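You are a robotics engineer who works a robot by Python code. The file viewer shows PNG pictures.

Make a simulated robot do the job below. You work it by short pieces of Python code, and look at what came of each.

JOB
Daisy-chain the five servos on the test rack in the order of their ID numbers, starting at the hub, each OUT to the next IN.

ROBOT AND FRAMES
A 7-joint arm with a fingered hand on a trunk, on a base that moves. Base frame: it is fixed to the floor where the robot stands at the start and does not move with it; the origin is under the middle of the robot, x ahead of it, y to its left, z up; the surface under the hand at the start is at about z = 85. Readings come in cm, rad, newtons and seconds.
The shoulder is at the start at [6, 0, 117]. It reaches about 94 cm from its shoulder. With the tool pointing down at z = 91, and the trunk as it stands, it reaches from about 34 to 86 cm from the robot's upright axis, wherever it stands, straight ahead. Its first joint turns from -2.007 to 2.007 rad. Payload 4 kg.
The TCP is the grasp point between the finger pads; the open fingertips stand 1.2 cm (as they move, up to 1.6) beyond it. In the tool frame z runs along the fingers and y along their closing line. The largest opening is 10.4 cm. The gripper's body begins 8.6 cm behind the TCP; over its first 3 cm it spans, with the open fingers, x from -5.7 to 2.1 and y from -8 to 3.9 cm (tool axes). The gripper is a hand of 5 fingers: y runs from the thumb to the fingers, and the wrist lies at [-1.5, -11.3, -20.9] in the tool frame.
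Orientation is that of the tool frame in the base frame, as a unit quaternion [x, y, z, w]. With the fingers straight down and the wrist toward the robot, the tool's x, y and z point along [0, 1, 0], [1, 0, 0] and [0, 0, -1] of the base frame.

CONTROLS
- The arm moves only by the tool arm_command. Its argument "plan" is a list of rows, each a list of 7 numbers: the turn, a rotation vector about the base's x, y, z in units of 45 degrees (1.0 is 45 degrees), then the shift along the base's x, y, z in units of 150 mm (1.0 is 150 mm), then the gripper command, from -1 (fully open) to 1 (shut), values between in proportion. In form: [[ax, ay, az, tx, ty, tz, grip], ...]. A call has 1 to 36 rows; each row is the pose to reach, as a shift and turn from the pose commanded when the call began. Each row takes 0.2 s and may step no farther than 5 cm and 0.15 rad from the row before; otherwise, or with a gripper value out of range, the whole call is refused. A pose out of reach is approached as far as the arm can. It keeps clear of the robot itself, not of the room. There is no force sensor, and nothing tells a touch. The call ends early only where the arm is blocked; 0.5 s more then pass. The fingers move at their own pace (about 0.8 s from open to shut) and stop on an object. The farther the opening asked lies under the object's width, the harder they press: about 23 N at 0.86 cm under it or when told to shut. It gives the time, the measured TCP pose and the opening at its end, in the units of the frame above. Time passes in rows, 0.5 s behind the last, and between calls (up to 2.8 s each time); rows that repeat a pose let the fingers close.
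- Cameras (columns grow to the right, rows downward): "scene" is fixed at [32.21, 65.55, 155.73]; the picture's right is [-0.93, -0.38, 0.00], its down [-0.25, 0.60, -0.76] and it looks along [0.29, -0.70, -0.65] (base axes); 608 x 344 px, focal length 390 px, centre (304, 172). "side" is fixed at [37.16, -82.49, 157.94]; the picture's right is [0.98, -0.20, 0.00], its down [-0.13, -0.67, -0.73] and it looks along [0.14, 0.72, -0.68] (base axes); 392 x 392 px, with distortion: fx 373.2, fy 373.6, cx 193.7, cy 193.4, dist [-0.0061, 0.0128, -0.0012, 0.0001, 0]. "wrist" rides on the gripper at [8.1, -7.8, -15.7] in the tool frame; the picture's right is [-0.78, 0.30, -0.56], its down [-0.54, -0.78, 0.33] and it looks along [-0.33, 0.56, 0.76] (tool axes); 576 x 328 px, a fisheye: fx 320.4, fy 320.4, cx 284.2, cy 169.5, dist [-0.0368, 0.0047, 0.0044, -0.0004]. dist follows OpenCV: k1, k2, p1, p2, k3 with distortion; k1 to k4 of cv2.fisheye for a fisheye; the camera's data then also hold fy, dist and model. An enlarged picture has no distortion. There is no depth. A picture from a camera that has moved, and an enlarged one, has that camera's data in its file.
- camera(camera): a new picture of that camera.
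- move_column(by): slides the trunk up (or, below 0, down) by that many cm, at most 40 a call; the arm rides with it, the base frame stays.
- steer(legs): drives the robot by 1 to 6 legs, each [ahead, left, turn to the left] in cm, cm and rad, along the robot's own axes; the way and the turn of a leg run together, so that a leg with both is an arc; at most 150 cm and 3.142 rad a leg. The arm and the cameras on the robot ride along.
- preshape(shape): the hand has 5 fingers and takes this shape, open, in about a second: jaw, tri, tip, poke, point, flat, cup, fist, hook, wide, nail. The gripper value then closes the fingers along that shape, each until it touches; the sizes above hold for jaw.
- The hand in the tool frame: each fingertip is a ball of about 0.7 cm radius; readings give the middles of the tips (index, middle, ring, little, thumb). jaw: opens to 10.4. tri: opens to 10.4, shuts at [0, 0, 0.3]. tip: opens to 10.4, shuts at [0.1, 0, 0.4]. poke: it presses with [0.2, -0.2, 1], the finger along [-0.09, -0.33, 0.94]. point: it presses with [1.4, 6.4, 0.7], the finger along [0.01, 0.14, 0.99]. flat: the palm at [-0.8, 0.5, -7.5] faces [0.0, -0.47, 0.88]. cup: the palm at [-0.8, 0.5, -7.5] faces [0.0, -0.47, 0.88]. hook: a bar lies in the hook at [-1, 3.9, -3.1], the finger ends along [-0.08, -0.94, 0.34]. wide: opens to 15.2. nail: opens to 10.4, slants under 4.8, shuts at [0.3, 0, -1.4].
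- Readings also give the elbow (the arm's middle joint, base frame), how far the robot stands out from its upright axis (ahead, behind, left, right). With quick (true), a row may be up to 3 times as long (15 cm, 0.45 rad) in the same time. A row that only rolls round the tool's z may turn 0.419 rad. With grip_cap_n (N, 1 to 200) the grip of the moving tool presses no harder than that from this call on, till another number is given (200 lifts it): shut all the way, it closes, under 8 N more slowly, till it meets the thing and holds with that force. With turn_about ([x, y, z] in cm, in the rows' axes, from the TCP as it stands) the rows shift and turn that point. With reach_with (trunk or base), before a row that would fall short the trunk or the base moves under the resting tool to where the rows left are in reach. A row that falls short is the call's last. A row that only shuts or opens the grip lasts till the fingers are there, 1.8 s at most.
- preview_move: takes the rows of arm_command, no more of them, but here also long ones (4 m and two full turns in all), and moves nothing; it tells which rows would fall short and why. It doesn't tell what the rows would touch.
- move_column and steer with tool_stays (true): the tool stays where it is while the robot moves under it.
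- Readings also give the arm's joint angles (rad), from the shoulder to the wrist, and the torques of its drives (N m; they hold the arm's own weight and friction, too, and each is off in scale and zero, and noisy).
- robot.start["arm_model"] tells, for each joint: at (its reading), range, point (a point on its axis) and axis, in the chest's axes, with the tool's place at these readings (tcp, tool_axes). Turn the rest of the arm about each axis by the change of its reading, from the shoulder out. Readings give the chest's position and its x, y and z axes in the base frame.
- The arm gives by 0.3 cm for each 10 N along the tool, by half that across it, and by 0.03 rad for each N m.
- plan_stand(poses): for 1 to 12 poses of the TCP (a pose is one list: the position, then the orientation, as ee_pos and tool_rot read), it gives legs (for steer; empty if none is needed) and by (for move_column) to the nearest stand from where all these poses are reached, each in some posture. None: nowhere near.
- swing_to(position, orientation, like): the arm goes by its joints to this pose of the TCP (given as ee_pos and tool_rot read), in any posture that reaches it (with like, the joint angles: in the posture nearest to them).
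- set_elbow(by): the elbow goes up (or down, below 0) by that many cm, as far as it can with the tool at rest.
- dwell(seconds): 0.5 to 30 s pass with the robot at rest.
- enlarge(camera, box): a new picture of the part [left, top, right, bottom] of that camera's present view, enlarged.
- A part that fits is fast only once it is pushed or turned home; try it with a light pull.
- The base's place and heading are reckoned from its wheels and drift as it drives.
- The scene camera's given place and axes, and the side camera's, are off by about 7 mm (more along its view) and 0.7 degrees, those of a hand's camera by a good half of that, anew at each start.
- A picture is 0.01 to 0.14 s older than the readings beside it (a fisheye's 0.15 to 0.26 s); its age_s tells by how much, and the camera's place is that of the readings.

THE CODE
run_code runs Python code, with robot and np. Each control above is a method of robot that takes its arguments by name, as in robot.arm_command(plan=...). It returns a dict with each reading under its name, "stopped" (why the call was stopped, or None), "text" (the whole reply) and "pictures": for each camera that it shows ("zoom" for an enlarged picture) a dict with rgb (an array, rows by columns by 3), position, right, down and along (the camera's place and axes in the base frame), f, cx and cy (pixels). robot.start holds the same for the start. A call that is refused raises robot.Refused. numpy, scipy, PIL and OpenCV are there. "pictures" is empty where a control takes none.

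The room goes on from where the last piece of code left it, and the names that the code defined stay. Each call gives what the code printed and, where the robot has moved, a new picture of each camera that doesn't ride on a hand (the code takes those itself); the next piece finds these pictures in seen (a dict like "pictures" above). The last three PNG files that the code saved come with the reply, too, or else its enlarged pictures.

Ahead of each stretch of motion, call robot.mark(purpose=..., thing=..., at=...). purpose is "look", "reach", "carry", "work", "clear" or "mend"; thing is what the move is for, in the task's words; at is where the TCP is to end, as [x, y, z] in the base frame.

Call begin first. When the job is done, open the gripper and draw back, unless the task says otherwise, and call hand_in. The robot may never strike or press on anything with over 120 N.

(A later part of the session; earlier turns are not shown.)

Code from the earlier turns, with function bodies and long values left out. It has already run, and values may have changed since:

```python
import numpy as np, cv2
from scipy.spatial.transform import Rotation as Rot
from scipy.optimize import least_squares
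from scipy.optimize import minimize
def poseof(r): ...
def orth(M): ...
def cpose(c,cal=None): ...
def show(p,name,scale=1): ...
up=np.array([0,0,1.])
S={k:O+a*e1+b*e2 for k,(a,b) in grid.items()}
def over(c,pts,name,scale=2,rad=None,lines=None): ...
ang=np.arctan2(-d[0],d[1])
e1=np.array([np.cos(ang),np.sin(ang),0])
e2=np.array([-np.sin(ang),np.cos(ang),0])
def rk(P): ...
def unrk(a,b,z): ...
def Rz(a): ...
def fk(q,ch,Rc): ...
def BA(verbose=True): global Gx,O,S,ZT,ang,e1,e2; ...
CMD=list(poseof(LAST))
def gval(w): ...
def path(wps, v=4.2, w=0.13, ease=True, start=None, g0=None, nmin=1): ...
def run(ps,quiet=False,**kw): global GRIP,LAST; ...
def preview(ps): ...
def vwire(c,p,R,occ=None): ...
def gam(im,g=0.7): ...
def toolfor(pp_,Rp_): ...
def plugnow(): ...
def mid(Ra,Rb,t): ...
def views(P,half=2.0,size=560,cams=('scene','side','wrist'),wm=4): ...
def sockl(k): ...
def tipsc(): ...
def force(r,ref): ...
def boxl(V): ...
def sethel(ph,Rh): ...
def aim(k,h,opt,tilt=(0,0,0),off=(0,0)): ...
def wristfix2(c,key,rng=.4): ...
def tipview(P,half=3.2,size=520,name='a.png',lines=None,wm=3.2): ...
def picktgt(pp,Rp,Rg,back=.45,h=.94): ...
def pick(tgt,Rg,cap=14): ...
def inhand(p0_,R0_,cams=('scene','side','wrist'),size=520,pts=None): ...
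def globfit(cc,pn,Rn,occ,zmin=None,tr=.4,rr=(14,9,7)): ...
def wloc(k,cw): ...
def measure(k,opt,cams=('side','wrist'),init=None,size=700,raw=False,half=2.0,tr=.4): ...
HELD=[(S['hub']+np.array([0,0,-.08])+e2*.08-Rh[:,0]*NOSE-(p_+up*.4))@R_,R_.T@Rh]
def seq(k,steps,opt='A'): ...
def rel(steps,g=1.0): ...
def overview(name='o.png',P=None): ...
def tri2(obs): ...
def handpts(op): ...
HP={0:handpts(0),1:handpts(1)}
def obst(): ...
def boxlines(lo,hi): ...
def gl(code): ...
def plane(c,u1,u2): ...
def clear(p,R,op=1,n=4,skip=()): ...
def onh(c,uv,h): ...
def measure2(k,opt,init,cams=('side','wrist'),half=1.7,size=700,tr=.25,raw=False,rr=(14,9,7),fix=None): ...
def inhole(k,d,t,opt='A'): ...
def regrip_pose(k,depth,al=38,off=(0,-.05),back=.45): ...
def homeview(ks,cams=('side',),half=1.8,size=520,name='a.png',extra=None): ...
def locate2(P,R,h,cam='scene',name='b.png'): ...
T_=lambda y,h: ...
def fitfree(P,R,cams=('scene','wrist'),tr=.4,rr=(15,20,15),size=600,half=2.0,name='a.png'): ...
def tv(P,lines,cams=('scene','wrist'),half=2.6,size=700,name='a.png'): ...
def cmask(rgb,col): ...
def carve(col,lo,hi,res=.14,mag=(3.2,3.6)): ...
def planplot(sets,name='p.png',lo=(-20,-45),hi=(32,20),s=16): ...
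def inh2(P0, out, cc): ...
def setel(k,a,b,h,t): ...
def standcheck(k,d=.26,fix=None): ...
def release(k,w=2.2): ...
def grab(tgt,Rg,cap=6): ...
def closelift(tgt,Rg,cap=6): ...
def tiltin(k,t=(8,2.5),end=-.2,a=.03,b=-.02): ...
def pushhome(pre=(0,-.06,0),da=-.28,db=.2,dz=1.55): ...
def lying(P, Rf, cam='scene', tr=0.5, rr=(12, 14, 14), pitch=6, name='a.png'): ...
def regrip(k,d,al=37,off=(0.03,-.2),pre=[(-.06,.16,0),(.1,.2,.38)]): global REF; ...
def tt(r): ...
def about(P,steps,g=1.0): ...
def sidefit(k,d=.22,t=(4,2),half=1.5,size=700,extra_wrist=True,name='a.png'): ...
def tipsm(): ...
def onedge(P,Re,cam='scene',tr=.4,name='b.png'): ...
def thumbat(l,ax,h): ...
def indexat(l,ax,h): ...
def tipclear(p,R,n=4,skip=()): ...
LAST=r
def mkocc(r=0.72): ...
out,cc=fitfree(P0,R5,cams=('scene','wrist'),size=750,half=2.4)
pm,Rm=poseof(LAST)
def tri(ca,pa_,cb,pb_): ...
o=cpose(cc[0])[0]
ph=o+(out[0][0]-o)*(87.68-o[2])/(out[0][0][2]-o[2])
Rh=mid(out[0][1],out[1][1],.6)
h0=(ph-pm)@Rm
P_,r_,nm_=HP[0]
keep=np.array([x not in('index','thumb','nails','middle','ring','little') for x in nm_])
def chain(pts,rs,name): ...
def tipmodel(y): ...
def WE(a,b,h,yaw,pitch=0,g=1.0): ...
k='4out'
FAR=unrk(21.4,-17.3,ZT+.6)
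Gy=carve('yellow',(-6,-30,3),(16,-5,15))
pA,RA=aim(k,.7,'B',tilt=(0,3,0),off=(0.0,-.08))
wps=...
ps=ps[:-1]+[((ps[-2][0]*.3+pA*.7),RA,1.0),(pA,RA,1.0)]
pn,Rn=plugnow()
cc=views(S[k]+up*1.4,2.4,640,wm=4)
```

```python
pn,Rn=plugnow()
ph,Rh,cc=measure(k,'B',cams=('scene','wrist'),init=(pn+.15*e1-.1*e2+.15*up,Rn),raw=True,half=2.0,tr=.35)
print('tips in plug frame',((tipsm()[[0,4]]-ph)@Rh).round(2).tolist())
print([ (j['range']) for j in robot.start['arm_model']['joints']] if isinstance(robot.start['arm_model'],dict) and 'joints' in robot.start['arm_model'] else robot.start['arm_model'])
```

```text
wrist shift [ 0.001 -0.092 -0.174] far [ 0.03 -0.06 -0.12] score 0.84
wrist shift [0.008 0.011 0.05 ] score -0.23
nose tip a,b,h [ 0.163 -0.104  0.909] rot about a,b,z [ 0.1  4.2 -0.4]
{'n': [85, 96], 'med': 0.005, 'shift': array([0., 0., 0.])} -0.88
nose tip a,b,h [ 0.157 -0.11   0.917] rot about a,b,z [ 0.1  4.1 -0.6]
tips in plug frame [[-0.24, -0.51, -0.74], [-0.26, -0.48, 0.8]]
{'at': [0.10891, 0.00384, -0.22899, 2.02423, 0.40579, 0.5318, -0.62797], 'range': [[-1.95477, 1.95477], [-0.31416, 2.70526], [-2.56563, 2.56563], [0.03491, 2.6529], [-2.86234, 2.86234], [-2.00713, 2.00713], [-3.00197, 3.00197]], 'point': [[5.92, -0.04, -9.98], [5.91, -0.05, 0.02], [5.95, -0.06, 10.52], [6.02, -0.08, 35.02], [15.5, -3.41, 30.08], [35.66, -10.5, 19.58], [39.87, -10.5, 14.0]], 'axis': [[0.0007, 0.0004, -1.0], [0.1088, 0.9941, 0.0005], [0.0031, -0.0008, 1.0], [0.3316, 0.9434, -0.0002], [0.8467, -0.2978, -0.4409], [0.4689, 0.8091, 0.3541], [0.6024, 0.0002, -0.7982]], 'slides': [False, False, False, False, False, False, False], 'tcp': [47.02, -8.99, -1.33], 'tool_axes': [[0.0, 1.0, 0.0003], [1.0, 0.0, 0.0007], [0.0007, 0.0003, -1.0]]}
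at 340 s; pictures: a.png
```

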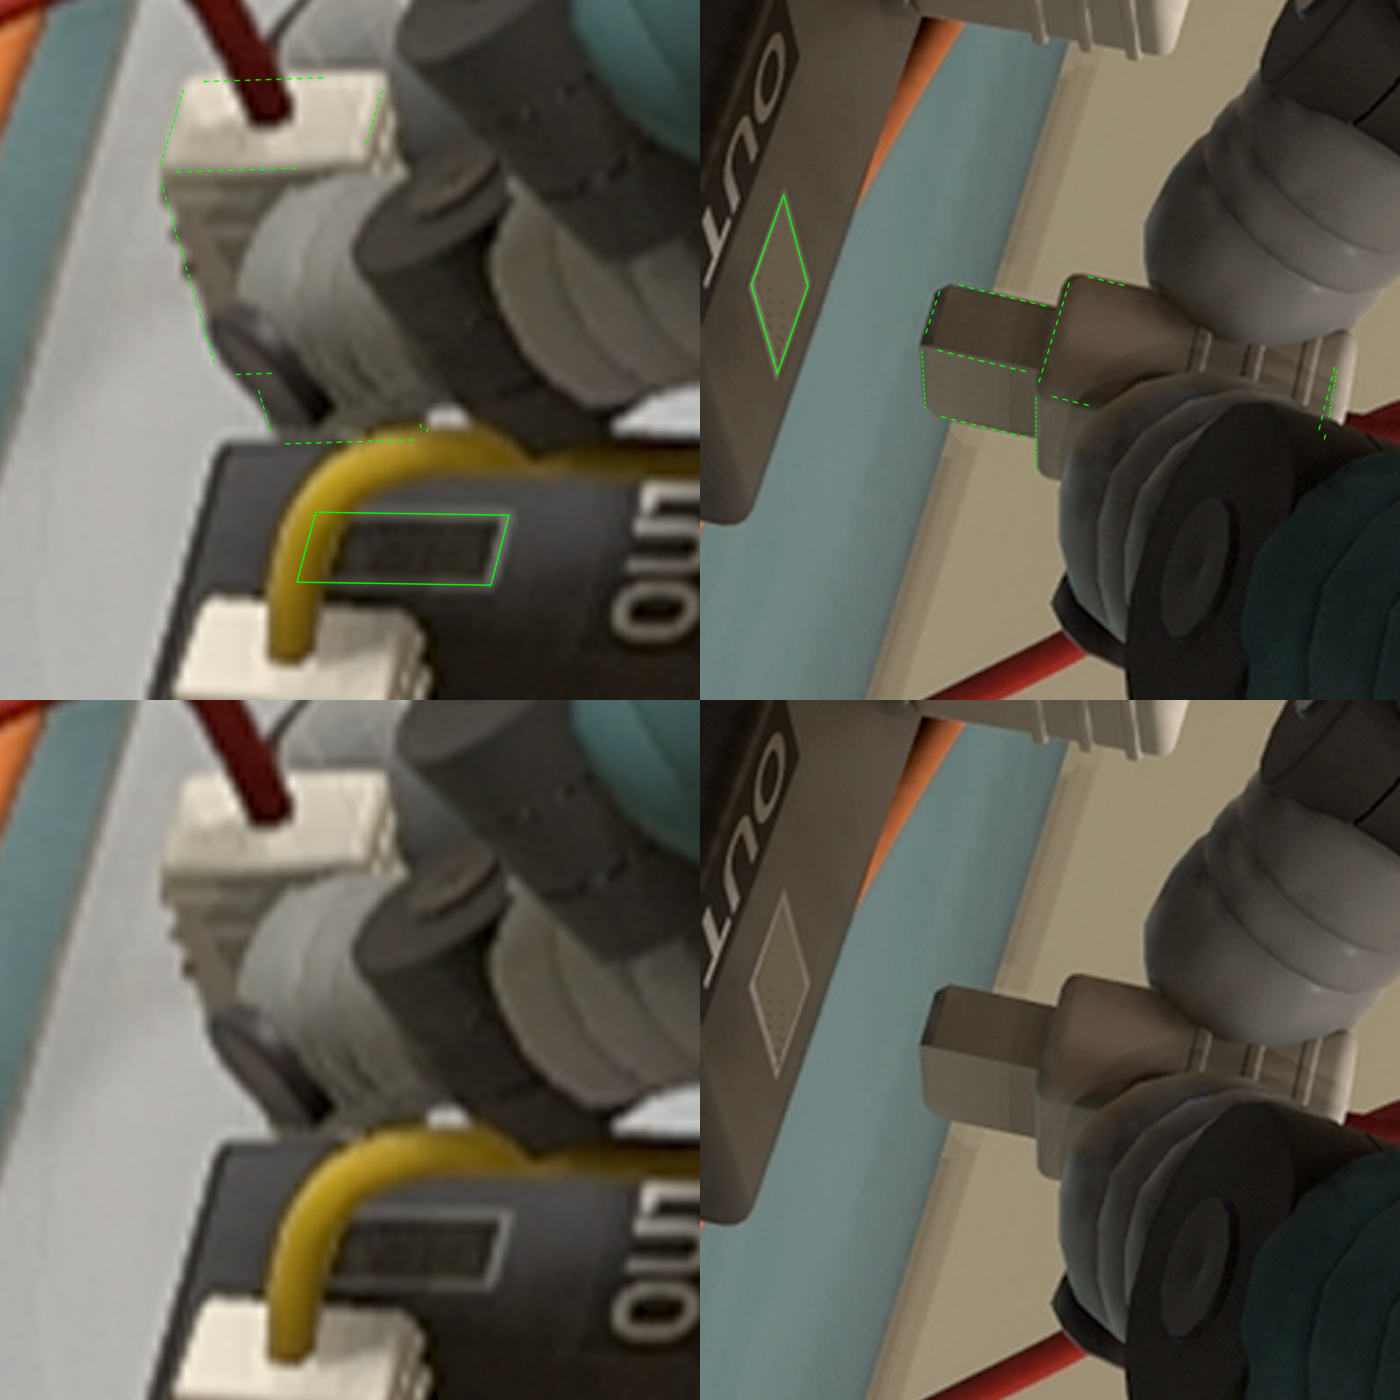

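```python
sethel(ph,Rh); REF=LAST
ps=seq(k,[(.05,-.03,.55,(0,3.5,0)),(0,0,.15,(0,3,0)),(0,0,-.3,(0,1,0)),(0,0,-.9,(0,0,0)),(0,0,-1.6,(0,0,0))],'B'); preview(ps)
RNG=np.array(robot.start['arm_model']['range'])
ch=np.array(LAST['chest position']); Rc=orth(np.array(LAST['chest axes']).T)
def ik(p,R,q0,w=.002,dz=0):
    def f(q):
        pp_,RR,_,_=fk(q,ch+up*dz,Rc); return np.r_[pp_-p,Rot.from_matrix(RR@R.T).as_rotvec()*20,(q-q0)*w]
    o=least_squares(f,np.clip(q0,RNG[:,0]+1e-3,RNG[:,1]-1e-3),bounds=(RNG[:,0],RNG[:,1])); return o.x,np.abs(o.fun[:6]).max()
q=np.array(LAST['joint angles'])
for p,R,_ in ps: qq,e=ik(p,R,q); print(qq.round(3),round(e,3))
rs=np.random.RandomState(0); sols=[]
for i in range(150):
    qq,e=ik(*ps[2][:2],rs.uniform(RNG[:,0],RNG[:,1]))
    if e<.02: sols.append((np.minimum(qq-RNG[:,0],RNG[:,1]-qq).min(),qq))
sols.sort(key=lambda x:-x[0])
for m,qq in sols[::max(1,len(sols)//16)]: print(round(m,2),qq.round(2),rk(fk(qq,ch,Rc)[2][3]).round(0))
```

```text
would fall short: row 1, 2, 3, 4, 5 (row 1: joint 5, 6, 7 at its end (1 is at the shoulder); short by 0.4 cm and 0.017 rad; another posture of the arm reaches the last pose; with reach_with the robot looks for a place from which the rows are in reach)
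fingertips at the last pose, as now bent (base frame): [[77.1, 9.6, 88.7], [73.2, 6.7, 92.8], [73.6, 6.4, 94.6], [73.8, 6.4, 95.9], [77.7, 8.2, 88.8]]
[-0.422  1.836 -1.435  1.682  2.862  1.99  -3.002] 0.546
[-0.423  1.84  -1.43   1.679  2.862  1.985 -3.002] 0.799
[-0.424  1.84  -1.424  1.676  2.862  1.977 -3.002] 1.514
[-0.423  1.844 -1.417  1.669  2.862  1.969 -3.002] 1.962
[-0.421  1.852 -1.411  1.658  2.862  1.96  -3.002] 2.127
0.96 [ 0.94  1.19  0.62  1.69 -1.9  -0.62 -0.65] [-28. -32. 130.]
0.93 [ 0.46  1.05 -0.01  1.69 -1.44 -1.08 -0.71] [-20. -19. 134.]
0.81 [ 0.32  1.06 -0.18  1.69 -1.34 -1.2  -0.68] [-18. -15. 134.]
0.63 [ 1.33  1.76  1.3   1.69 -0.72  0.39 -2.33] [-39. -39. 111.]
0.59 [ 1.37  1.93  1.45  1.69  2.05 -0.53  1.05] [-41. -38. 105.]
0.55 [ 0.04  1.16 -0.55  1.69 -1.12 -1.45 -0.59] [-15.  -7. 131.]
0.52 [ 0.22  1.08 -0.31  1.69  1.87  1.28  2.48] [-17. -13. 133.]
0.48 [-0.04  1.21 -0.66  1.69 -1.05 -1.53 -0.55] [-14.  -5. 129.]
0.36 [ 1.32  1.73  1.28  1.69  2.5  -0.37  0.74] [-39. -39. 111.]
0.22 [ 1.27  1.6   1.16  1.69 -0.15  0.32 -2.78] [-37. -39. 116.]
0.12 [-0.35  2.44 -1.97  1.69  0.56 -1.88  0.68] [-26.   2.  90.]
0.06 [-0.39  1.73 -1.27  1.69 -0.39 -1.95 -0.08] [-15.   7. 112.]
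0.01 [-0.43  1.89 -1.41  1.69 -0.17 -1.99  0.1 ] [-17.   8. 106.]
0.0 [ 0.91  2.69  2.57  1.69  1.22 -1.34  1.11] [-38. -18.  86.]
0.0 [1.2  1.46 1.01 1.69 0.47 0.34 3.  ] [-35. -38. 121.]
0.0 [1.2  1.46 1.01 1.69 0.47 0.34 3.  ] [-35. -38. 121.]
0.0 [-0.43  2.23 -1.71  1.69 -2.86  1.98 -2.68] [-22.   6.  96.]
at 340 s; pictures: scene, side
```

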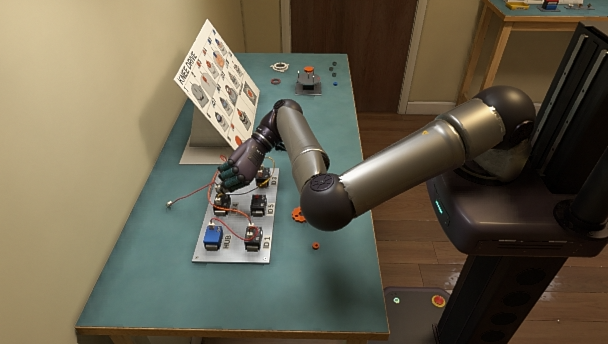

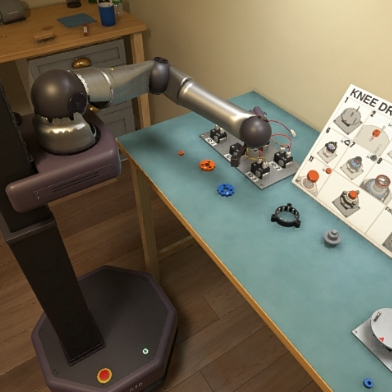

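```python
def bestq(p,R,q0,dz):
    def cons(x):
        pp_,RR,_,_=fk(x[:7],ch+up*dz,Rc); return np.r_[pp_-p,Rot.from_matrix(RR@R.T).as_rotvec()*20]
    o=minimize(lambda x:-x[7]+.002*((x[:7]-q0)**2).sum(),np.r_[q0,0],method='SLSQP',constraints=[dict(type='eq',fun=cons),dict(type='ineq',fun=lambda x:np.r_[x[:7]-RNG[:,0]-x[7],RNG[:,1]-x[:7]-x[7]])])
    return o.x[:7],o.x[7]
for dz in (0,-3,-5,-8,-11,-14,-18):
    for nm,(p,R,_) in (('now',(*CMD,1)),('end',ps[-1])):
        qq,m=bestq(p,R,q,dz); print(dz,nm,round(m,3),qq.round(2),(rk(fk(qq,ch+up*dz,Rc)[2][3])-[0,0,ZT]).round(0))
print('axis',rk(ch))
```

```text
0 now -0.012 [-0.42  1.83 -1.43  1.69  2.87  1.99 -3.01] [-16.   8.  23.]
0 end -0.101 [-0.43  1.89 -1.36  1.68  2.96  1.98 -3.1 ] [-17.   8.  21.]
-3 now -0.004 [-0.42  1.76 -1.45  1.72  2.81  2.01 -3.01] [-16.   8.  22.]
-3 end -0.066 [-0.43  1.84 -1.41  1.72  2.93  2.01 -3.07] [-16.   8.  20.]
-5 now -0.011 [-0.42  1.7  -1.46  1.73  2.74  2.02 -3.01] [-15.   8.  22.]
-5 end -0.043 [-0.43  1.81 -1.43  1.74  2.91  2.03 -3.04] [-16.   8.  19.]
-8 now -0.017 [-0.42  1.62 -1.47  1.75  2.65  2.02 -3.02] [-15.   8.  22.]
-8 end -0.041 [-0.43  1.73 -1.46  1.76  2.83  2.05 -3.04] [-16.   9.  18.]
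-11 now -0.018 [-0.42  1.53 -1.49  1.76  2.57  2.02 -3.02] [-15.   8.  22.]
-11 end -0.049 [-0.43  1.65 -1.47  1.78  2.73  2.06 -3.05] [-15.   9.  18.]
-14 now -0.012 [-0.42  1.45 -1.5   1.76  2.48  2.02 -3.01] [-15.   8.  22.]
-14 end -0.051 [-0.43  1.56 -1.49  1.79  2.65  2.06 -3.05] [-15.   9.  18.]
-18 now 0.003 [-0.42  1.33 -1.52  1.75  2.37  2.   -3.  ] [-16.   8.  22.]
-18 end -0.045 [-0.43  1.45 -1.52  1.79  2.53  2.05 -3.05] [-15.   9.  18.]
axis [-53.072  -5.469 117.04 ]
at 340 s; pictures: none, as the robot has not moved
```

```python
for dz in (0,-2.5):
  for t in ((0,4.1,-.6),(0,7,0),(0,10,0),(3,4,0),(-3,4,0),(0,4,3),(0,4,-3),(0,4,-6),(-3,7,-3),(3,7,-3)):
    row=[]
    for h in (.1,-.4,-1.5):
        p,R=aim(k,h,'B',tilt=t); qq,m=bestq(p,R,q,dz); row.append(round(m,3))
    print(dz,t,row,qq.round(2))
```

```text
0 (0, 4.1, -0.6) [np.float64(-0.022), np.float64(-0.027), np.float64(-0.04)] [-0.43  1.87 -1.39  1.67  2.9   1.96 -3.04]
0 (0, 7, 0) [np.float64(0.019), np.float64(0.013), np.float64(0.001)] [-0.42  1.87 -1.42  1.65  2.86  1.97 -3.  ]
0 (0, 10, 0) [np.float64(0.034), np.float64(0.037), np.float64(0.044)] [-0.41  1.86 -1.44  1.63  2.82  1.96 -2.96]
0 (3, 4, 0) [np.float64(-0.02), np.float64(-0.026), np.float64(-0.038)] [-0.39  1.86 -1.37  1.64  2.9   1.99 -3.04]
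0 (-3, 4, 0) [np.float64(-0.027), np.float64(-0.033), np.float64(-0.045)] [-0.45  1.89 -1.43  1.68  2.91  1.95 -3.05]
0 (0, 4, 3) [np.float64(-0.029), np.float64(-0.035), np.float64(-0.047)] [-0.39  1.89 -1.43  1.63  2.91  2.01 -3.05]
0 (0, 4, -3) [np.float64(-0.02), np.float64(-0.025), np.float64(-0.038)] [-0.45  1.85 -1.37  1.7   2.9   1.93 -3.04]
0 (0, 4, -6) [np.float64(-0.016), np.float64(-0.022), np.float64(-0.035)] [-0.48  1.83 -1.34  1.73  2.9   1.88 -3.04]
0 (-3, 7, -3) [np.float64(0.023), np.float64(0.017), np.float64(0.005)] [-0.47  1.87 -1.42  1.7   2.86  1.9  -3.  ]
0 (3, 7, -3) [np.float64(0.027), np.float64(0.022), np.float64(0.009)] [-0.42  1.83 -1.36  1.67  2.85  1.94 -2.99]
-2.5 (0, 4.1, -0.6) [np.float64(0.002), np.float64(0.001), np.float64(-0.011)] [-0.43  1.83 -1.43  1.7   2.87  1.99 -3.01]
-2.5 (0, 7, 0) [np.float64(0.008), np.float64(0.01), np.float64(0.016)] [-0.42  1.82 -1.45  1.67  2.82  1.99 -2.99]
-2.5 (0, 10, 0) [np.float64(0.023), np.float64(0.025), np.float64(0.03)] [-0.41  1.78 -1.44  1.65  2.74  1.98 -2.97]
-2.5 (3, 4, 0) [np.float64(-0.019), np.float64(-0.016), np.float64(-0.01)] [-0.4   1.82 -1.4   1.67  2.87  2.02 -3.01]
-2.5 (-3, 4, 0) [np.float64(0.002), np.float64(-0.004), np.float64(-0.017)] [-0.45  1.86 -1.46  1.71  2.88  1.98 -3.02]
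-2.5 (0, 4, 3) [np.float64(-0.041), np.float64(-0.038), np.float64(-0.031)] [-0.4   1.84 -1.45  1.66  2.87  2.04 -3.03]
-2.5 (0, 4, -3) [np.float64(0.01), np.float64(0.004), np.float64(-0.009)] [-0.45  1.82 -1.41  1.73  2.87  1.95 -3.01]
-2.5 (0, 4, -6) [np.float64(0.015), np.float64(0.009), np.float64(-0.005)] [-0.48  1.8  -1.38  1.76  2.87  1.91 -3.01]
-2.5 (-3, 7, -3) [np.float64(0.052), np.float64(0.046), np.float64(0.034)] [-0.47  1.83 -1.46  1.73  2.83  1.93 -2.97]
-2.5 (3, 7, -3) [np.float64(0.031), np.float64(0.033), np.float64(0.038)] [-0.42  1.79 -1.4   1.69  2.82  1.97 -2.96]
at 340 s; pictures: none, as the robot has not moved
```

```python
ps=seq(k,[(.1,-.07,.8,(0,6.5,-.8)),(.03,-.02,.5,(0,8,-1)),(0,0,.25,(0,8.3,-1)),(0,0,.17,(0,8.3,-1))],'B')
preview(ps+seq(k,[(0,0,-.4,(0,8.3,-1)),(-.2,0,-1.0,(0,9,-1)),(-.2,0,-1.6,(0,9,-1))],'B'))
```

```text
every row is in reach
fingertips at the last pose, as now bent (base frame): [[77.2, 9.7, 88.8], [73.9, 7.1, 93.5], [74.5, 6.9, 95.2], [74.9, 6.9, 96.5], [77.8, 8.2, 88.8]]
at 340 s; pictures: scene, side
```

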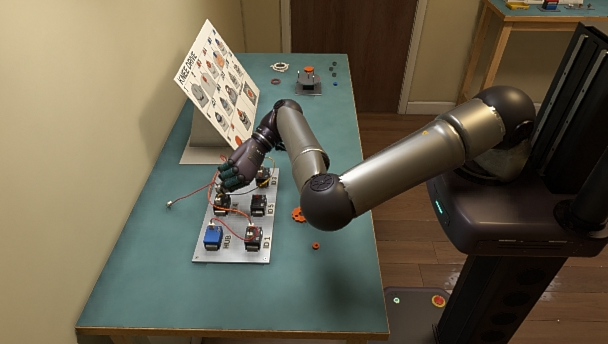

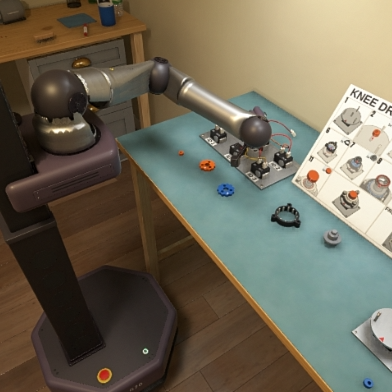

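```python
import inspect
preview(ps)
robot.mark(purpose='carry',thing='red cable plug to ID4 OUT',at=[float(x) for x in ps[-1][0]])
r=run(ps); print(force(LAST,REF), LAST['joint angles'])
```

```text
every row is in reach
fingertips at the last pose, as now bent (base frame): [[77.3, 9.7, 90.5], [74.0, 7.1, 95.3], [74.6, 6.9, 97.0], [75.0, 7.0, 98.2], [77.9, 8.2, 90.6]]
t 341.4 tcp [  8.396 -13.095  90.96 ] err [-0.173 -0.099  0.259] rot [ 0.13  0.05 -0.12] w 0.45 tips [0.09, 0.67, 0.4] [-0.01, -0.86, 0.33] 
 q [-0.419, 1.785, -1.415, 1.679, 2.763, 1.965, -3.0] tau [-0.36, -20.98, -8.17, 0.68, 1.1, 0.35, 0.05] elbow [-16.   8. 109.]
["joints allow a turn about the tool's z of: [1.396, -0.175]"]
[-0.6 -0.7  1.2] [-0.419, 1.785, -1.415, 1.679, 2.763, 1.965, -3.0]
at 341 s; pictures: scene, side
```

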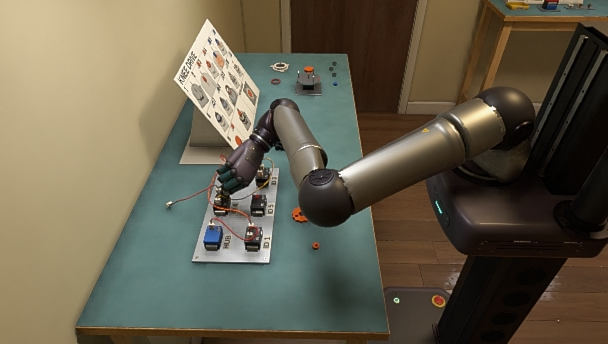

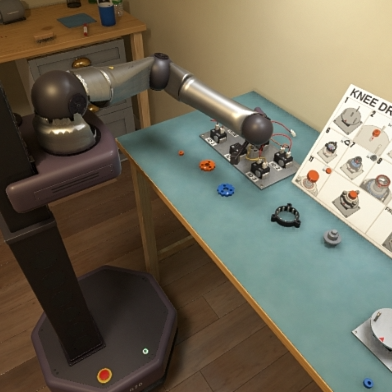

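```python
pm,Rm=poseof(LAST)
init=(pm+Rm@HELD[0],Rm@HELD[1])
print(LAST['text'])
ph,Rh,cc=measure2(k,'B',init,cams=('scene','wrist'))
```

```text
clock: 341.4
ee_pos: [77.3, 8.88, 90.96]
tool_rot: [-0.152, 0.895, 0.108, 0.404]
gripper_width: 0.45
shape: tip
fingertips: [[0.09, 0.67, 0.4], [-0.87, -0.22, -5.79], [-2.51, -0.46, -6.63], [-3.67, -0.5, -7.15], [-0.01, -0.86, 0.33]]
joint angles: [-0.419, 1.785, -1.415, 1.679, 2.763, 1.965, -3.0]
joint torques: [-0.36, -20.98, -8.17, 0.68, 1.1, 0.35, 0.05]
elbow: [46.79, 19.48, 109.1]
joints allow a turn about the tool's z of: [1.396, -0.175]
trunk travel left (down, up): [-75.0, 24.0]
robot x, y, heading: [17.21, -6.32, 0.364]
stands out: [63.4, 27.6, 27.6, 27.6]
chest position: [17.35, -6.51, 116.84]
chest axes: [[0.934, 0.3573, -0.0018], [-0.3573, 0.934, -0.0007], [0.0014, 0.0013, 1.0]]
wrist shift [ 0.01  -0.147 -0.22 ] far [ 0.04 -0.03  0.01] score 0.75
nose tip a,b,h [-0.097  0.006  0.18 ] rot about a,b,z [-1.2  7.8 -2. ]
nose tip a,b,h [-0.096  0.008  0.17 ] rot about a,b,z [-0.3  7.7 -1.6]
at 341 s; pictures: a.png
```

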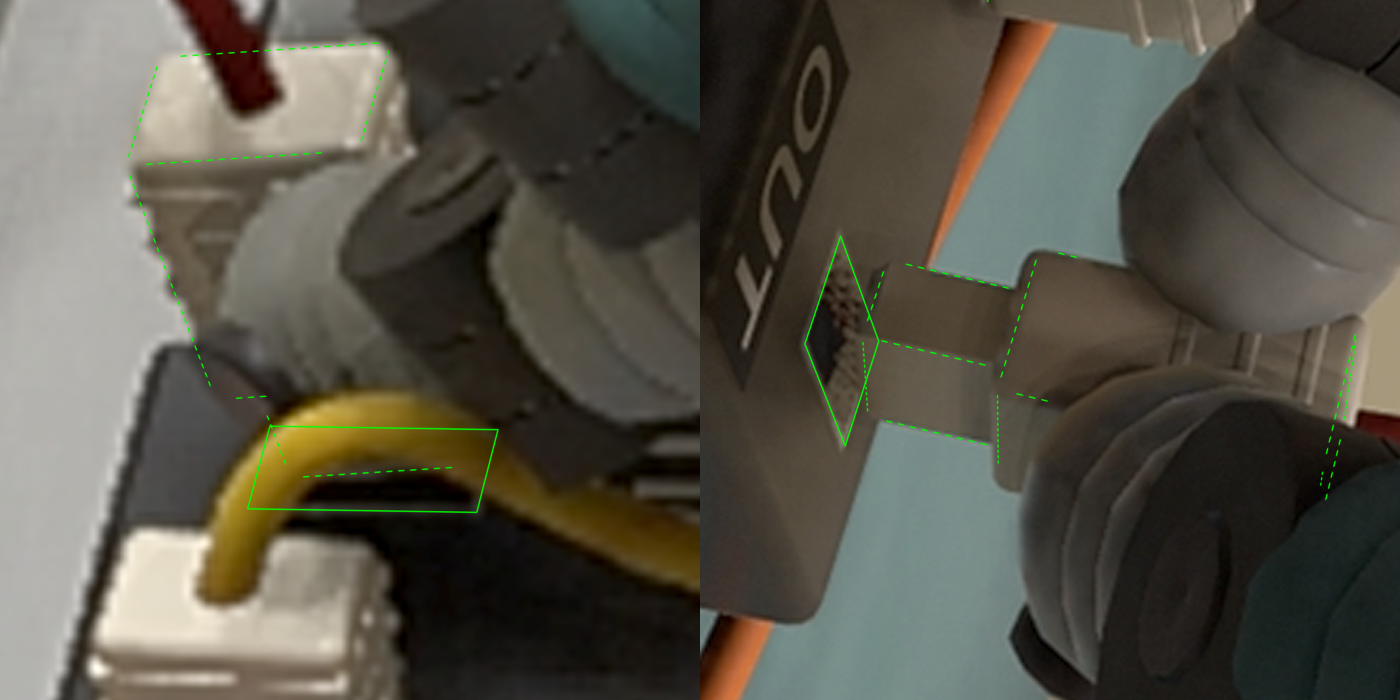

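```python
sethel(ph,Rh); REF=LAST
ps=seq(k,[(-.01,0,.1,(0,7.9,-.8)),(-.015,0,-.02,(0,8,-.6)),(-.02,0,-.12,(0,8,-.6))],'B')
preview(ps); print(clear(ps[-1][0],ps[-1][1],2))
robot.mark(purpose='work',thing='red cable plug into ID4 OUT',at=[float(x) for x in ps[-1][0]])
r=run(ps); print(force(LAST,REF), LAST['joint angles'])
```

```text
every row is in reach
fingertips at the last pose, as now bent (base frame): [[77.4, 9.8, 90.2], [74.2, 7.1, 95.0], [74.8, 6.8, 96.7], [75.2, 6.9, 97.9], [78.0, 8.3, 90.3]]
[(0.13, 'p4in', 'index'), (0.76, 'ID4', 'nails'), (1.81, 'ID4f', 'nails'), (1.88, 'ID4h', 'thumb')]
t 342.2 tcp [  8.641 -13.127  90.71 ] err [-0.014 -0.104  0.296] rot [-0.28 -0.   -0.08] w 0.45 tips [0.16, 0.76, 0.4] [-0.01, -0.86, 0.33] 
 q [-0.407, 1.789, -1.419, 1.66, 2.758, 1.976, -3.004] tau [0.25, -20.36, -8.44, 0.89, 0.82, 0.28, 0.08] elbow [-16.   8. 109.]
["joints allow a turn about the tool's z of: [1.571, -0.175]"]
[0.4 1.  0.5] [-0.407, 1.789, -1.419, 1.66, 2.758, 1.976, -3.004]
at 342 s; pictures: scene, side
```

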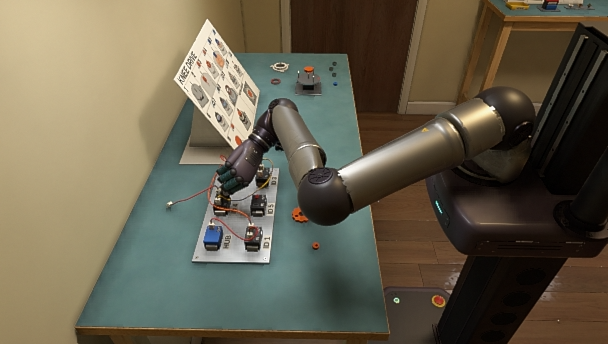

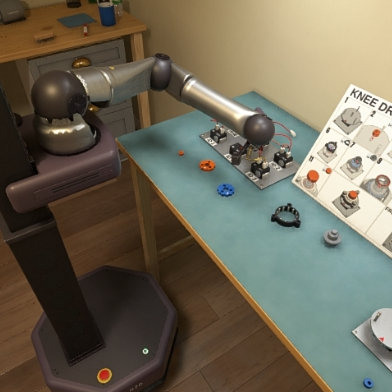

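```python
ph,Rh,cc=measure2(k,'B',plugnow(),cams=('scene','wrist'))
```

```text
wrist shift [ 0.042 -0.152 -0.138] far [ 0.17 -0.17 -0.09] score 0.74
nose tip a,b,h [0.01  0.023 0.009] rot about a,b,z [ 0.2  6.2 -0. ]
nose tip a,b,h [0.004 0.024 0.013] rot about a,b,z [-0.   6.4 -0.2]
at 342 s; pictures: a.png
```

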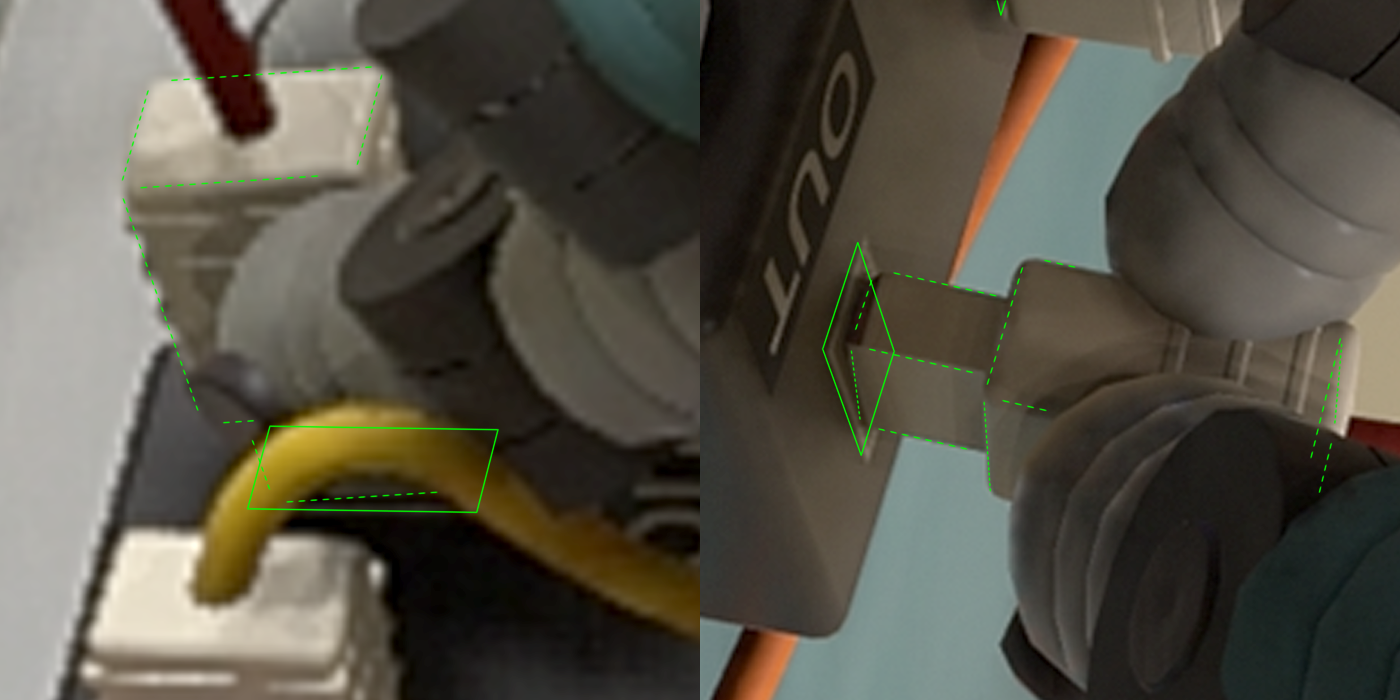

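```python
ps=rel([(-.03,0,-.12),(-.07,0,-.24),(-.11,0,-.34)])
preview(ps); print(clear(ps[-1][0],ps[-1][1],2))
robot.mark(purpose='work',thing='red cable plug into ID4 OUT',at=[float(x) for x in ps[-1][0]])
r=run(ps); print(force(LAST,REF), LAST['joint angles'])
```

```text
every row is in reach
fingertips at the last pose, as now bent (base frame): [[77.3, 9.8, 89.9], [74.1, 7.0, 94.7], [74.7, 6.8, 96.4], [75.1, 6.9, 97.6], [77.9, 8.2, 89.9]]
[(0.01, 'p4in', 'index'), (0.42, 'ID4', 'nails'), (1.47, 'ID4f', 'nails'), (1.55, 'ID4h', 'thumb')]
t 343.2 tcp [  8.508 -13.085  90.48 ] err [-0.038 -0.062  0.406] rot [-0.19 -0.14  0.07] w 0.43 tips [0.16, 0.76, 0.4] [-0.16, -0.94, 0.14] 
 q [-0.407, 1.792, -1.414, 1.658, 2.759, 1.974, -3.011] tau [0.28, -18.34, -6.52, 0.85, 0.19, 0.11, 0.08] elbow [-16.   8. 109.]
["joints allow a turn about the tool's z of: [1.571, -0.175]"]
[1.  0.8 5. ] [-0.407, 1.792, -1.414, 1.658, 2.759, 1.974, -3.011]
at 343 s; pictures: scene, side
```

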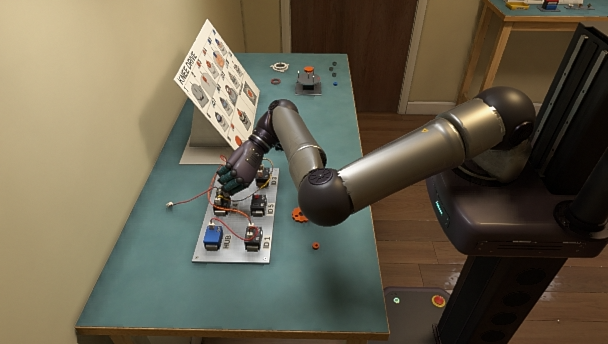

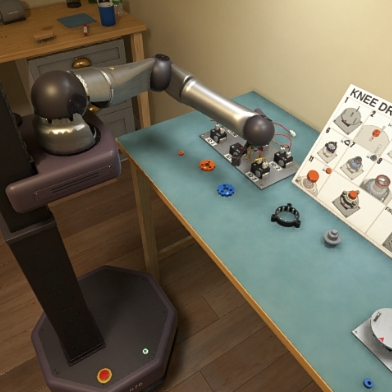

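```python
ph,Rh,cc=measure2(k,'B',inhole(k,.2,(0,4),'B'),cams=('scene','wrist'))
```

```text
wrist shift [ 0.028 -0.141 -0.168] far [ 0.06 -0.08 -0.09] score 0.76
nose tip a,b,h [ 0.049  0.044 -0.097] rot about a,b,z [-2.2  4.8  0. ]
nose tip a,b,h [ 0.038  0.047 -0.098] rot about a,b,z [-2.5  5.3  0.8]
at 343 s; pictures: a.png
```

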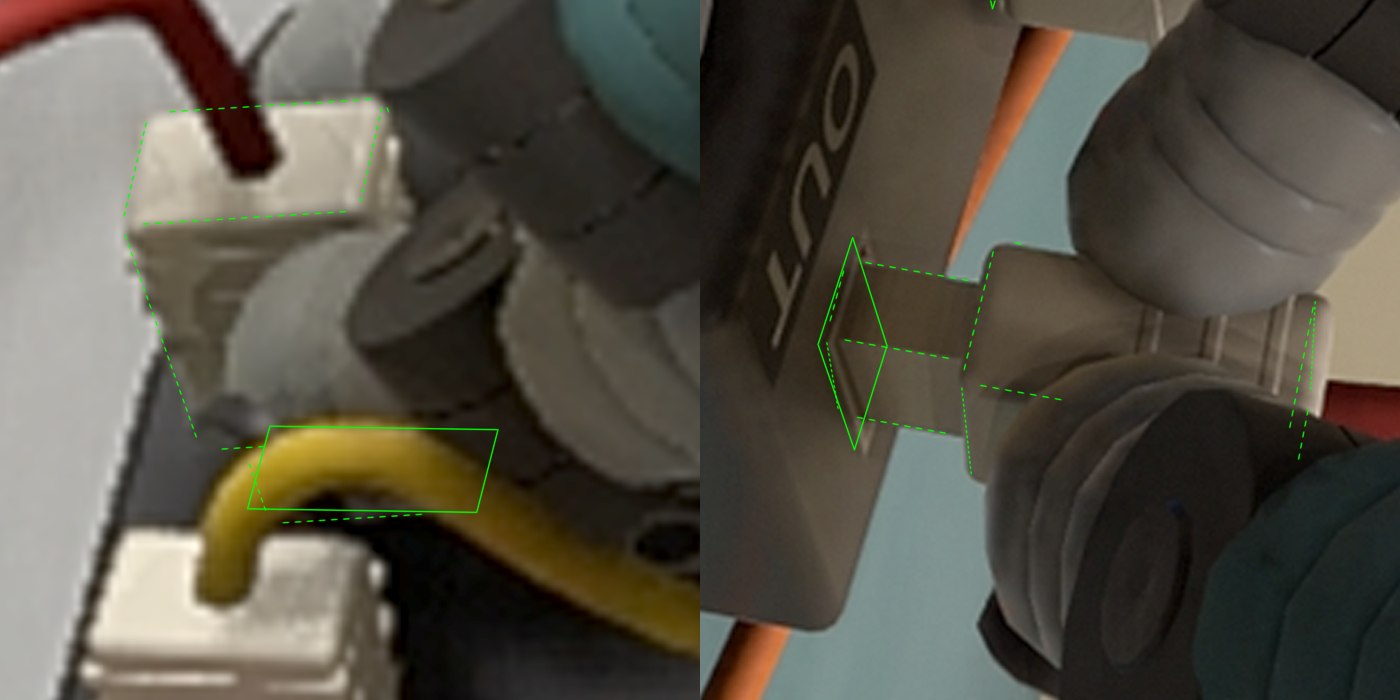

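```python
ps=rel([(-.05,-.03,-.08),(-.1,-.06,-.17),(-.12,-.07,-.28)])
preview(ps); print(clear(ps[-1][0],ps[-1][1],2))
robot.mark(purpose='work',thing='red cable plug into ID4 OUT',at=[float(x) for x in ps[-1][0]])
r=run(ps); print(force(LAST,REF), LAST['joint angles'])
```

```text
every row is in reach
fingertips at the last pose, as now bent (base frame): [[77.2, 9.7, 89.6], [74.0, 6.9, 94.4], [74.6, 6.7, 96.1], [75.0, 6.8, 97.3], [77.8, 8.1, 89.8]]
[(0.11, 'p4in', 'index'), (0.16, 'ID4', 'thumb'), (1.19, 'ID4f', 'nails'), (1.27, 'ID4h', 'index')]
t 344.2 tcp [  8.324 -13.088  90.15 ] err [-0.102  0.005  0.356] rot [-0.04 -0.38  0.11] w 0.43 tips [0.16, 0.76, 0.4] [-0.16, -0.8, 0.2] 
 q [-0.407, 1.796, -1.41, 1.658, 2.763, 1.974, -3.016] tau [-0.08, -16.74, -5.69, 1.18, -0.32, -0.14, 0.11] elbow [-16.   8. 109.]
["joints allow a turn about the tool's z of: [1.571, -0.175]"]
[2.2 0.4 7.6] [-0.407, 1.796, -1.41, 1.658, 2.763, 1.974, -3.016]
at 344 s; pictures: scene, side
```

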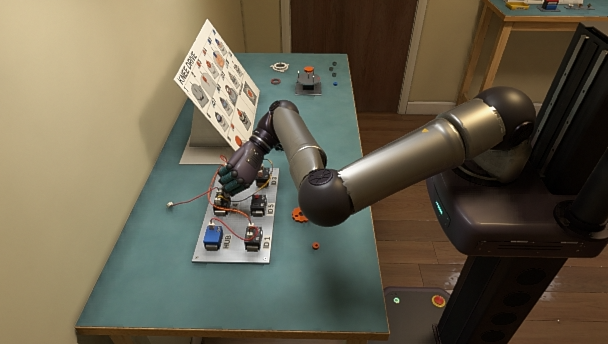

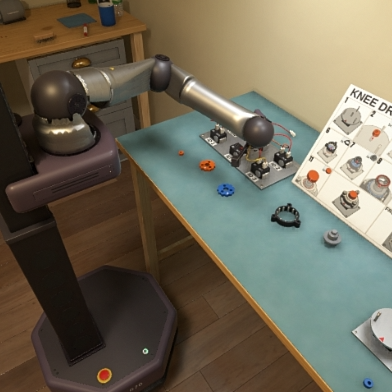

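```python
ph,Rh,cc=measure2(k,'B',inhole(k,.22,(0,1),'B'),cams=('scene','wrist'))
print(tipsm() if True else '')
```

```text
wrist shift [ 0.041 -0.126 -0.1  ] far [ 0.17 -0.11  0.1 ] score 0.74
nose tip a,b,h [-0.066 -0.026 -0.296] rot about a,b,z [-4.5  3.9  2.2]
nose tip a,b,h [-0.046 -0.021 -0.291] rot about a,b,z [-3.8  3.7  1. ]
[[77.116  9.662 89.824]
 [73.896  6.908 94.555]
 [74.435  6.73  96.324]
 [74.817  6.749 97.537]
 [77.77   8.22  90.083]]
at 344 s; pictures: a.png
```

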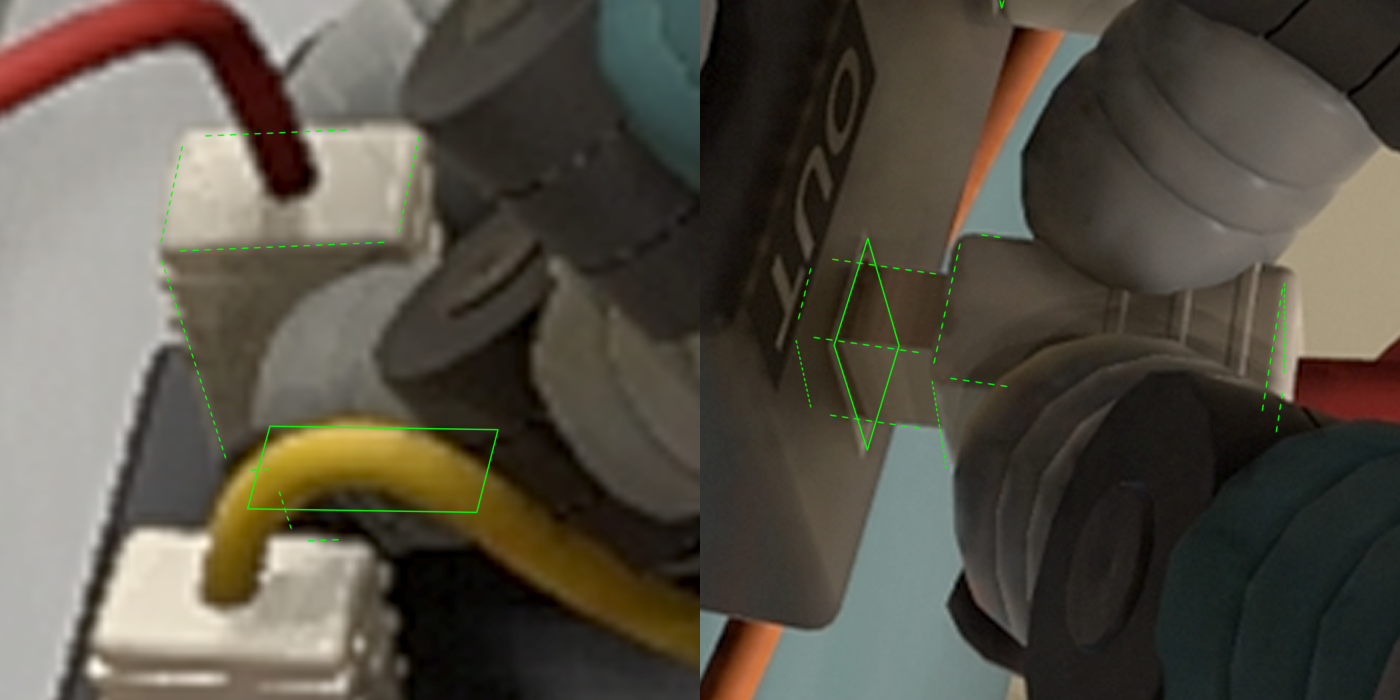

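```python
ps=rel([(0,0,0),(-.01,-.02,-.12),(-.02,-.04,-.25),(-.02,-.04,-.36)])
preview(ps); print(clear(ps[-1][0]+up*.3,ps[-1][1],2))
robot.mark(purpose='work',thing='red cable plug into ID4 OUT',at=[float(x) for x in ps[-1][0]])
r=run(ps,grip_cap_n=18); print(force(LAST,REF), LAST['joint angles'])
```

```text
every row is in reach
fingertips at the last pose, as now bent (base frame): [[77.2, 9.7, 89.3], [74.0, 6.9, 94.0], [74.6, 6.6, 95.7], [75.0, 6.7, 96.9], [77.9, 8.2, 89.5]]
[(0.1, 'ID4', 'thumb'), (0.15, 'p4in', 'index'), (1.13, 'ID4f', 'nails'), (1.21, 'ID4h', 'index')]
t 345.3 tcp [  8.249 -13.059  90.08 ] err [-0.156  0.074  0.646] rot [ 0.09 -0.51  0.16] w 0.32 tips [0.15, 0.96, 0.41] [-0.29, -0.7, 0.22] 
 q [-0.403, 1.799, -1.405, 1.656, 2.766, 1.974, -3.023] tau [1.2, -15.16, -5.11, 0.64, -0.79, -0.73, 0.14] elbow [-16.   8. 109.]
["joints allow a turn about the tool's z of: [1.571, -0.175]"]
[-0.4  2.5 11.8] [-0.403, 1.799, -1.405, 1.656, 2.766, 1.974, -3.023]
at 345 s; pictures: scene, side
```

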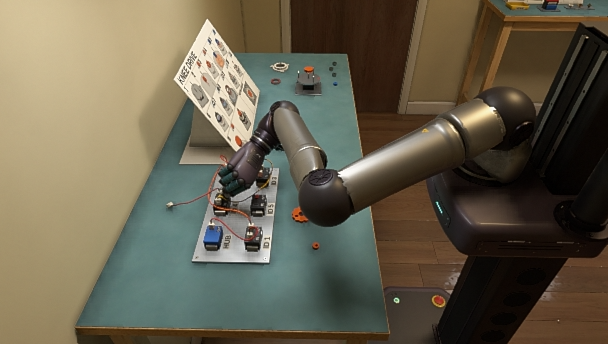

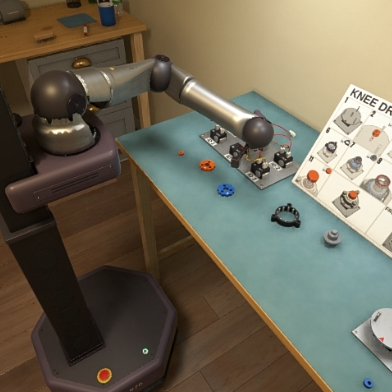

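```python
ph,Rh,cc=measure2(k,'B',inhole(k,.45,(0,1),'B'),cams=('scene','wrist'),raw=True)
print(rk(tipsm()[[0,4]])-rk(S[k]))
```

```text
wrist shift [-0.032 -0.09  -0.32 ] far [ 0.11 -0.11 -0.06] score 0.78
nose tip a,b,h [-0.082 -0.021 -0.316] rot about a,b,z [-7.3  0.8 -2.9]
nose tip a,b,h [-0.077 -0.017 -0.313] rot about a,b,z [-7.1  1.2 -1.7]
[[-0.553  1.03   1.127]
 [-0.383 -0.657  1.462]]
at 345 s; pictures: a.png
```

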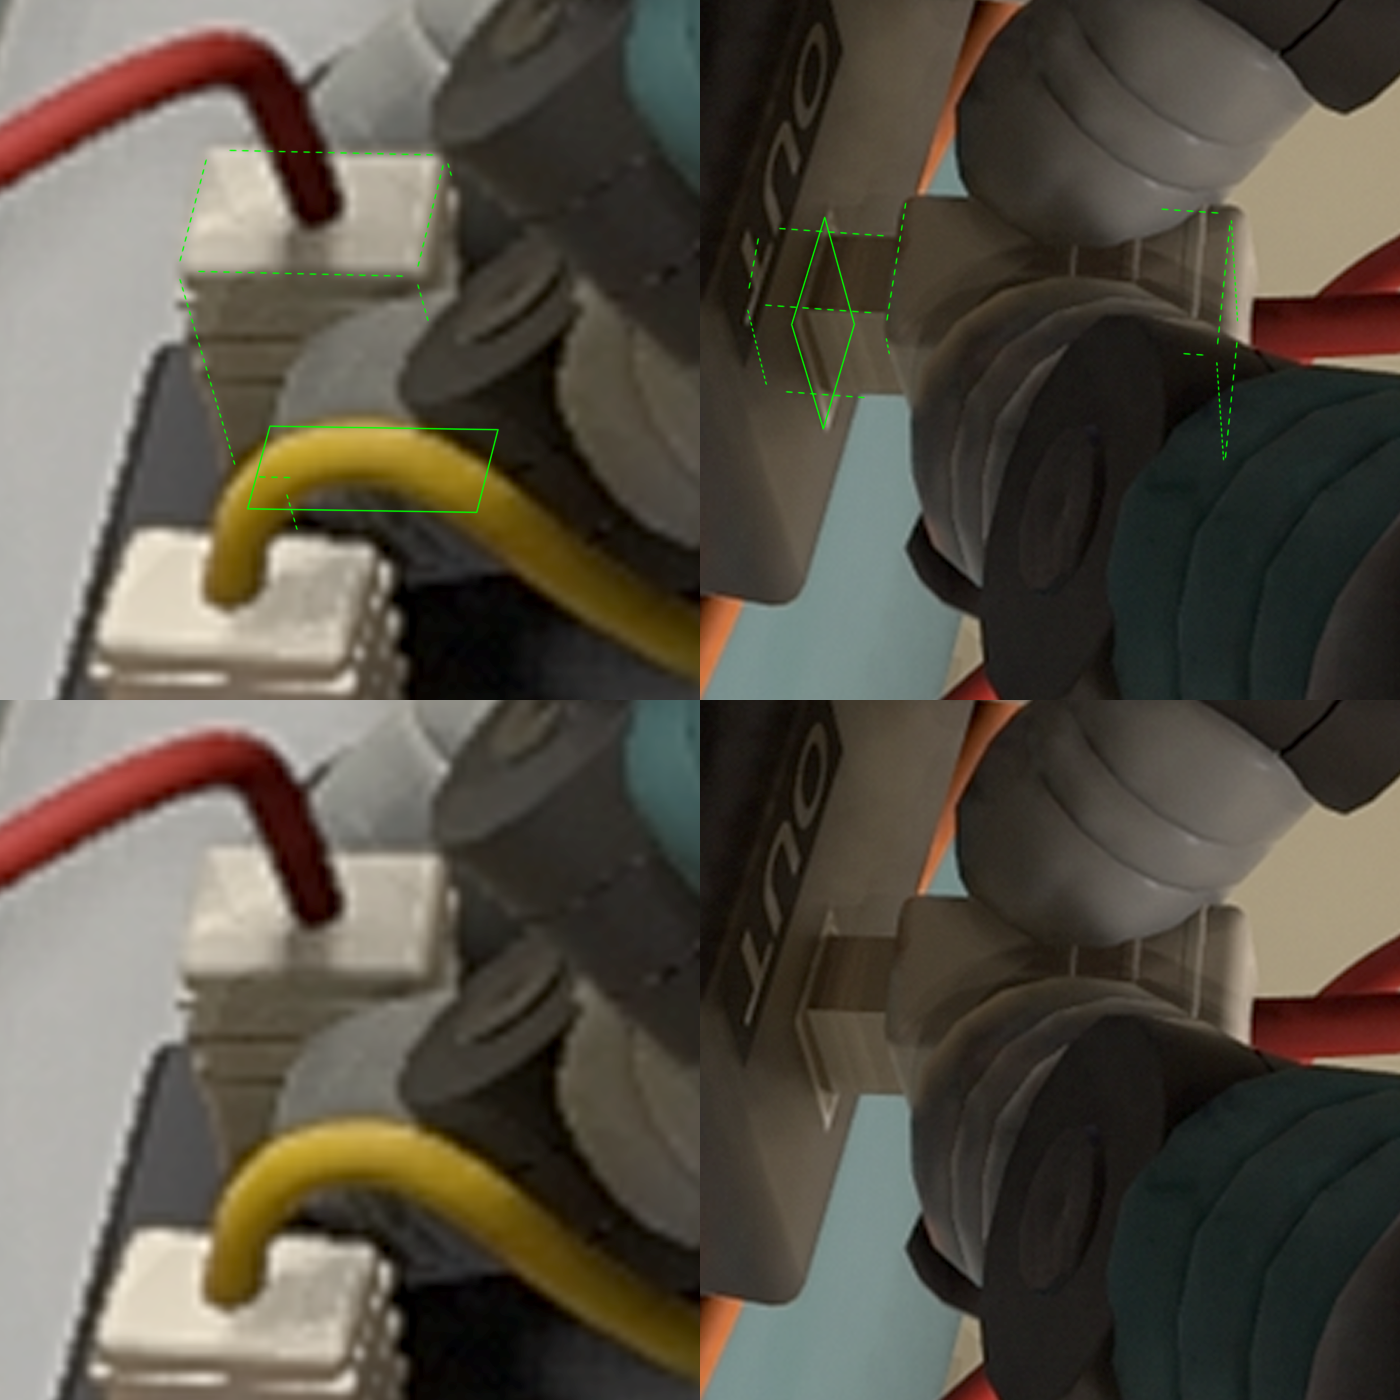

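```python
g2=gval(1.35)
p0_,R0_=CMD[0].copy(),CMD[1].copy()
ps=[(p0_+.36*up-.1*e2,R0_,1.0),(p0_+.36*up-.1*e2,R0_,g2),(p0_+.5*up-.14*e2+.25*e1,R0_,g2),(p0_+.56*up-.16*e2+.45*e1,R0_,g2)]
preview(ps); print(clear(ps[-1][0]+up*.3,ps[-1][1],2),clear(ps[-1][0]+up*.3,ps[-1][1],3))
robot.mark(purpose='reach',thing='red cable plug in ID4 OUT',at=[float(x) for x in ps[-1][0]])
r=run(ps); print(force(LAST,REF), LAST['joint angles']); print(rk(tipsm()[[0,4]])-rk(S[k]))
```

```text
every row is in reach
fingertips at the last pose, as now bent (base frame): [[77.6, 9.8, 89.8], [74.5, 6.9, 94.6], [75.0, 6.7, 96.3], [75.5, 6.7, 97.5], [78.3, 8.3, 90.1]]
[(0.22, 'p4in', 'index'), (0.67, 'ID4', 'thumb'), (1.69, 'ID4f', 'nails'), (1.93, 'ID4h', 'index')] [(-0.35, 'p4in', 'index'), (0.77, 'ID4', 'index'), (1.73, 'ID4f', 'thumb'), (2.0, 'ID4h', 'index')]
t 347.4 tcp [  8.712 -13.359  90.15 ] err [-0.144 -0.065  0.156] rot [-0.21 -0.04  0.08] w 1.39 tips [0.1, 1.33, 0.39] [0.02, -1.56, 0.27] 
 q [-0.396, 1.792, -1.41, 1.641, 2.754, 1.965, -3.014] tau [-0.81, -22.58, -8.46, 0.94, 1.24, 0.43, 0.08] elbow [-16.   7. 109.]
["joints allow a turn about the tool's z of: [1.571, -0.175]"]
[ 0.7 -0.7 -2.9] [-0.396, 1.792, -1.41, 1.641, 2.754, 1.965, -3.014]
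[[-0.08   1.095  1.27 ]
 [-0.075 -1.798  1.202]]
at 347 s; pictures: scene, side
```

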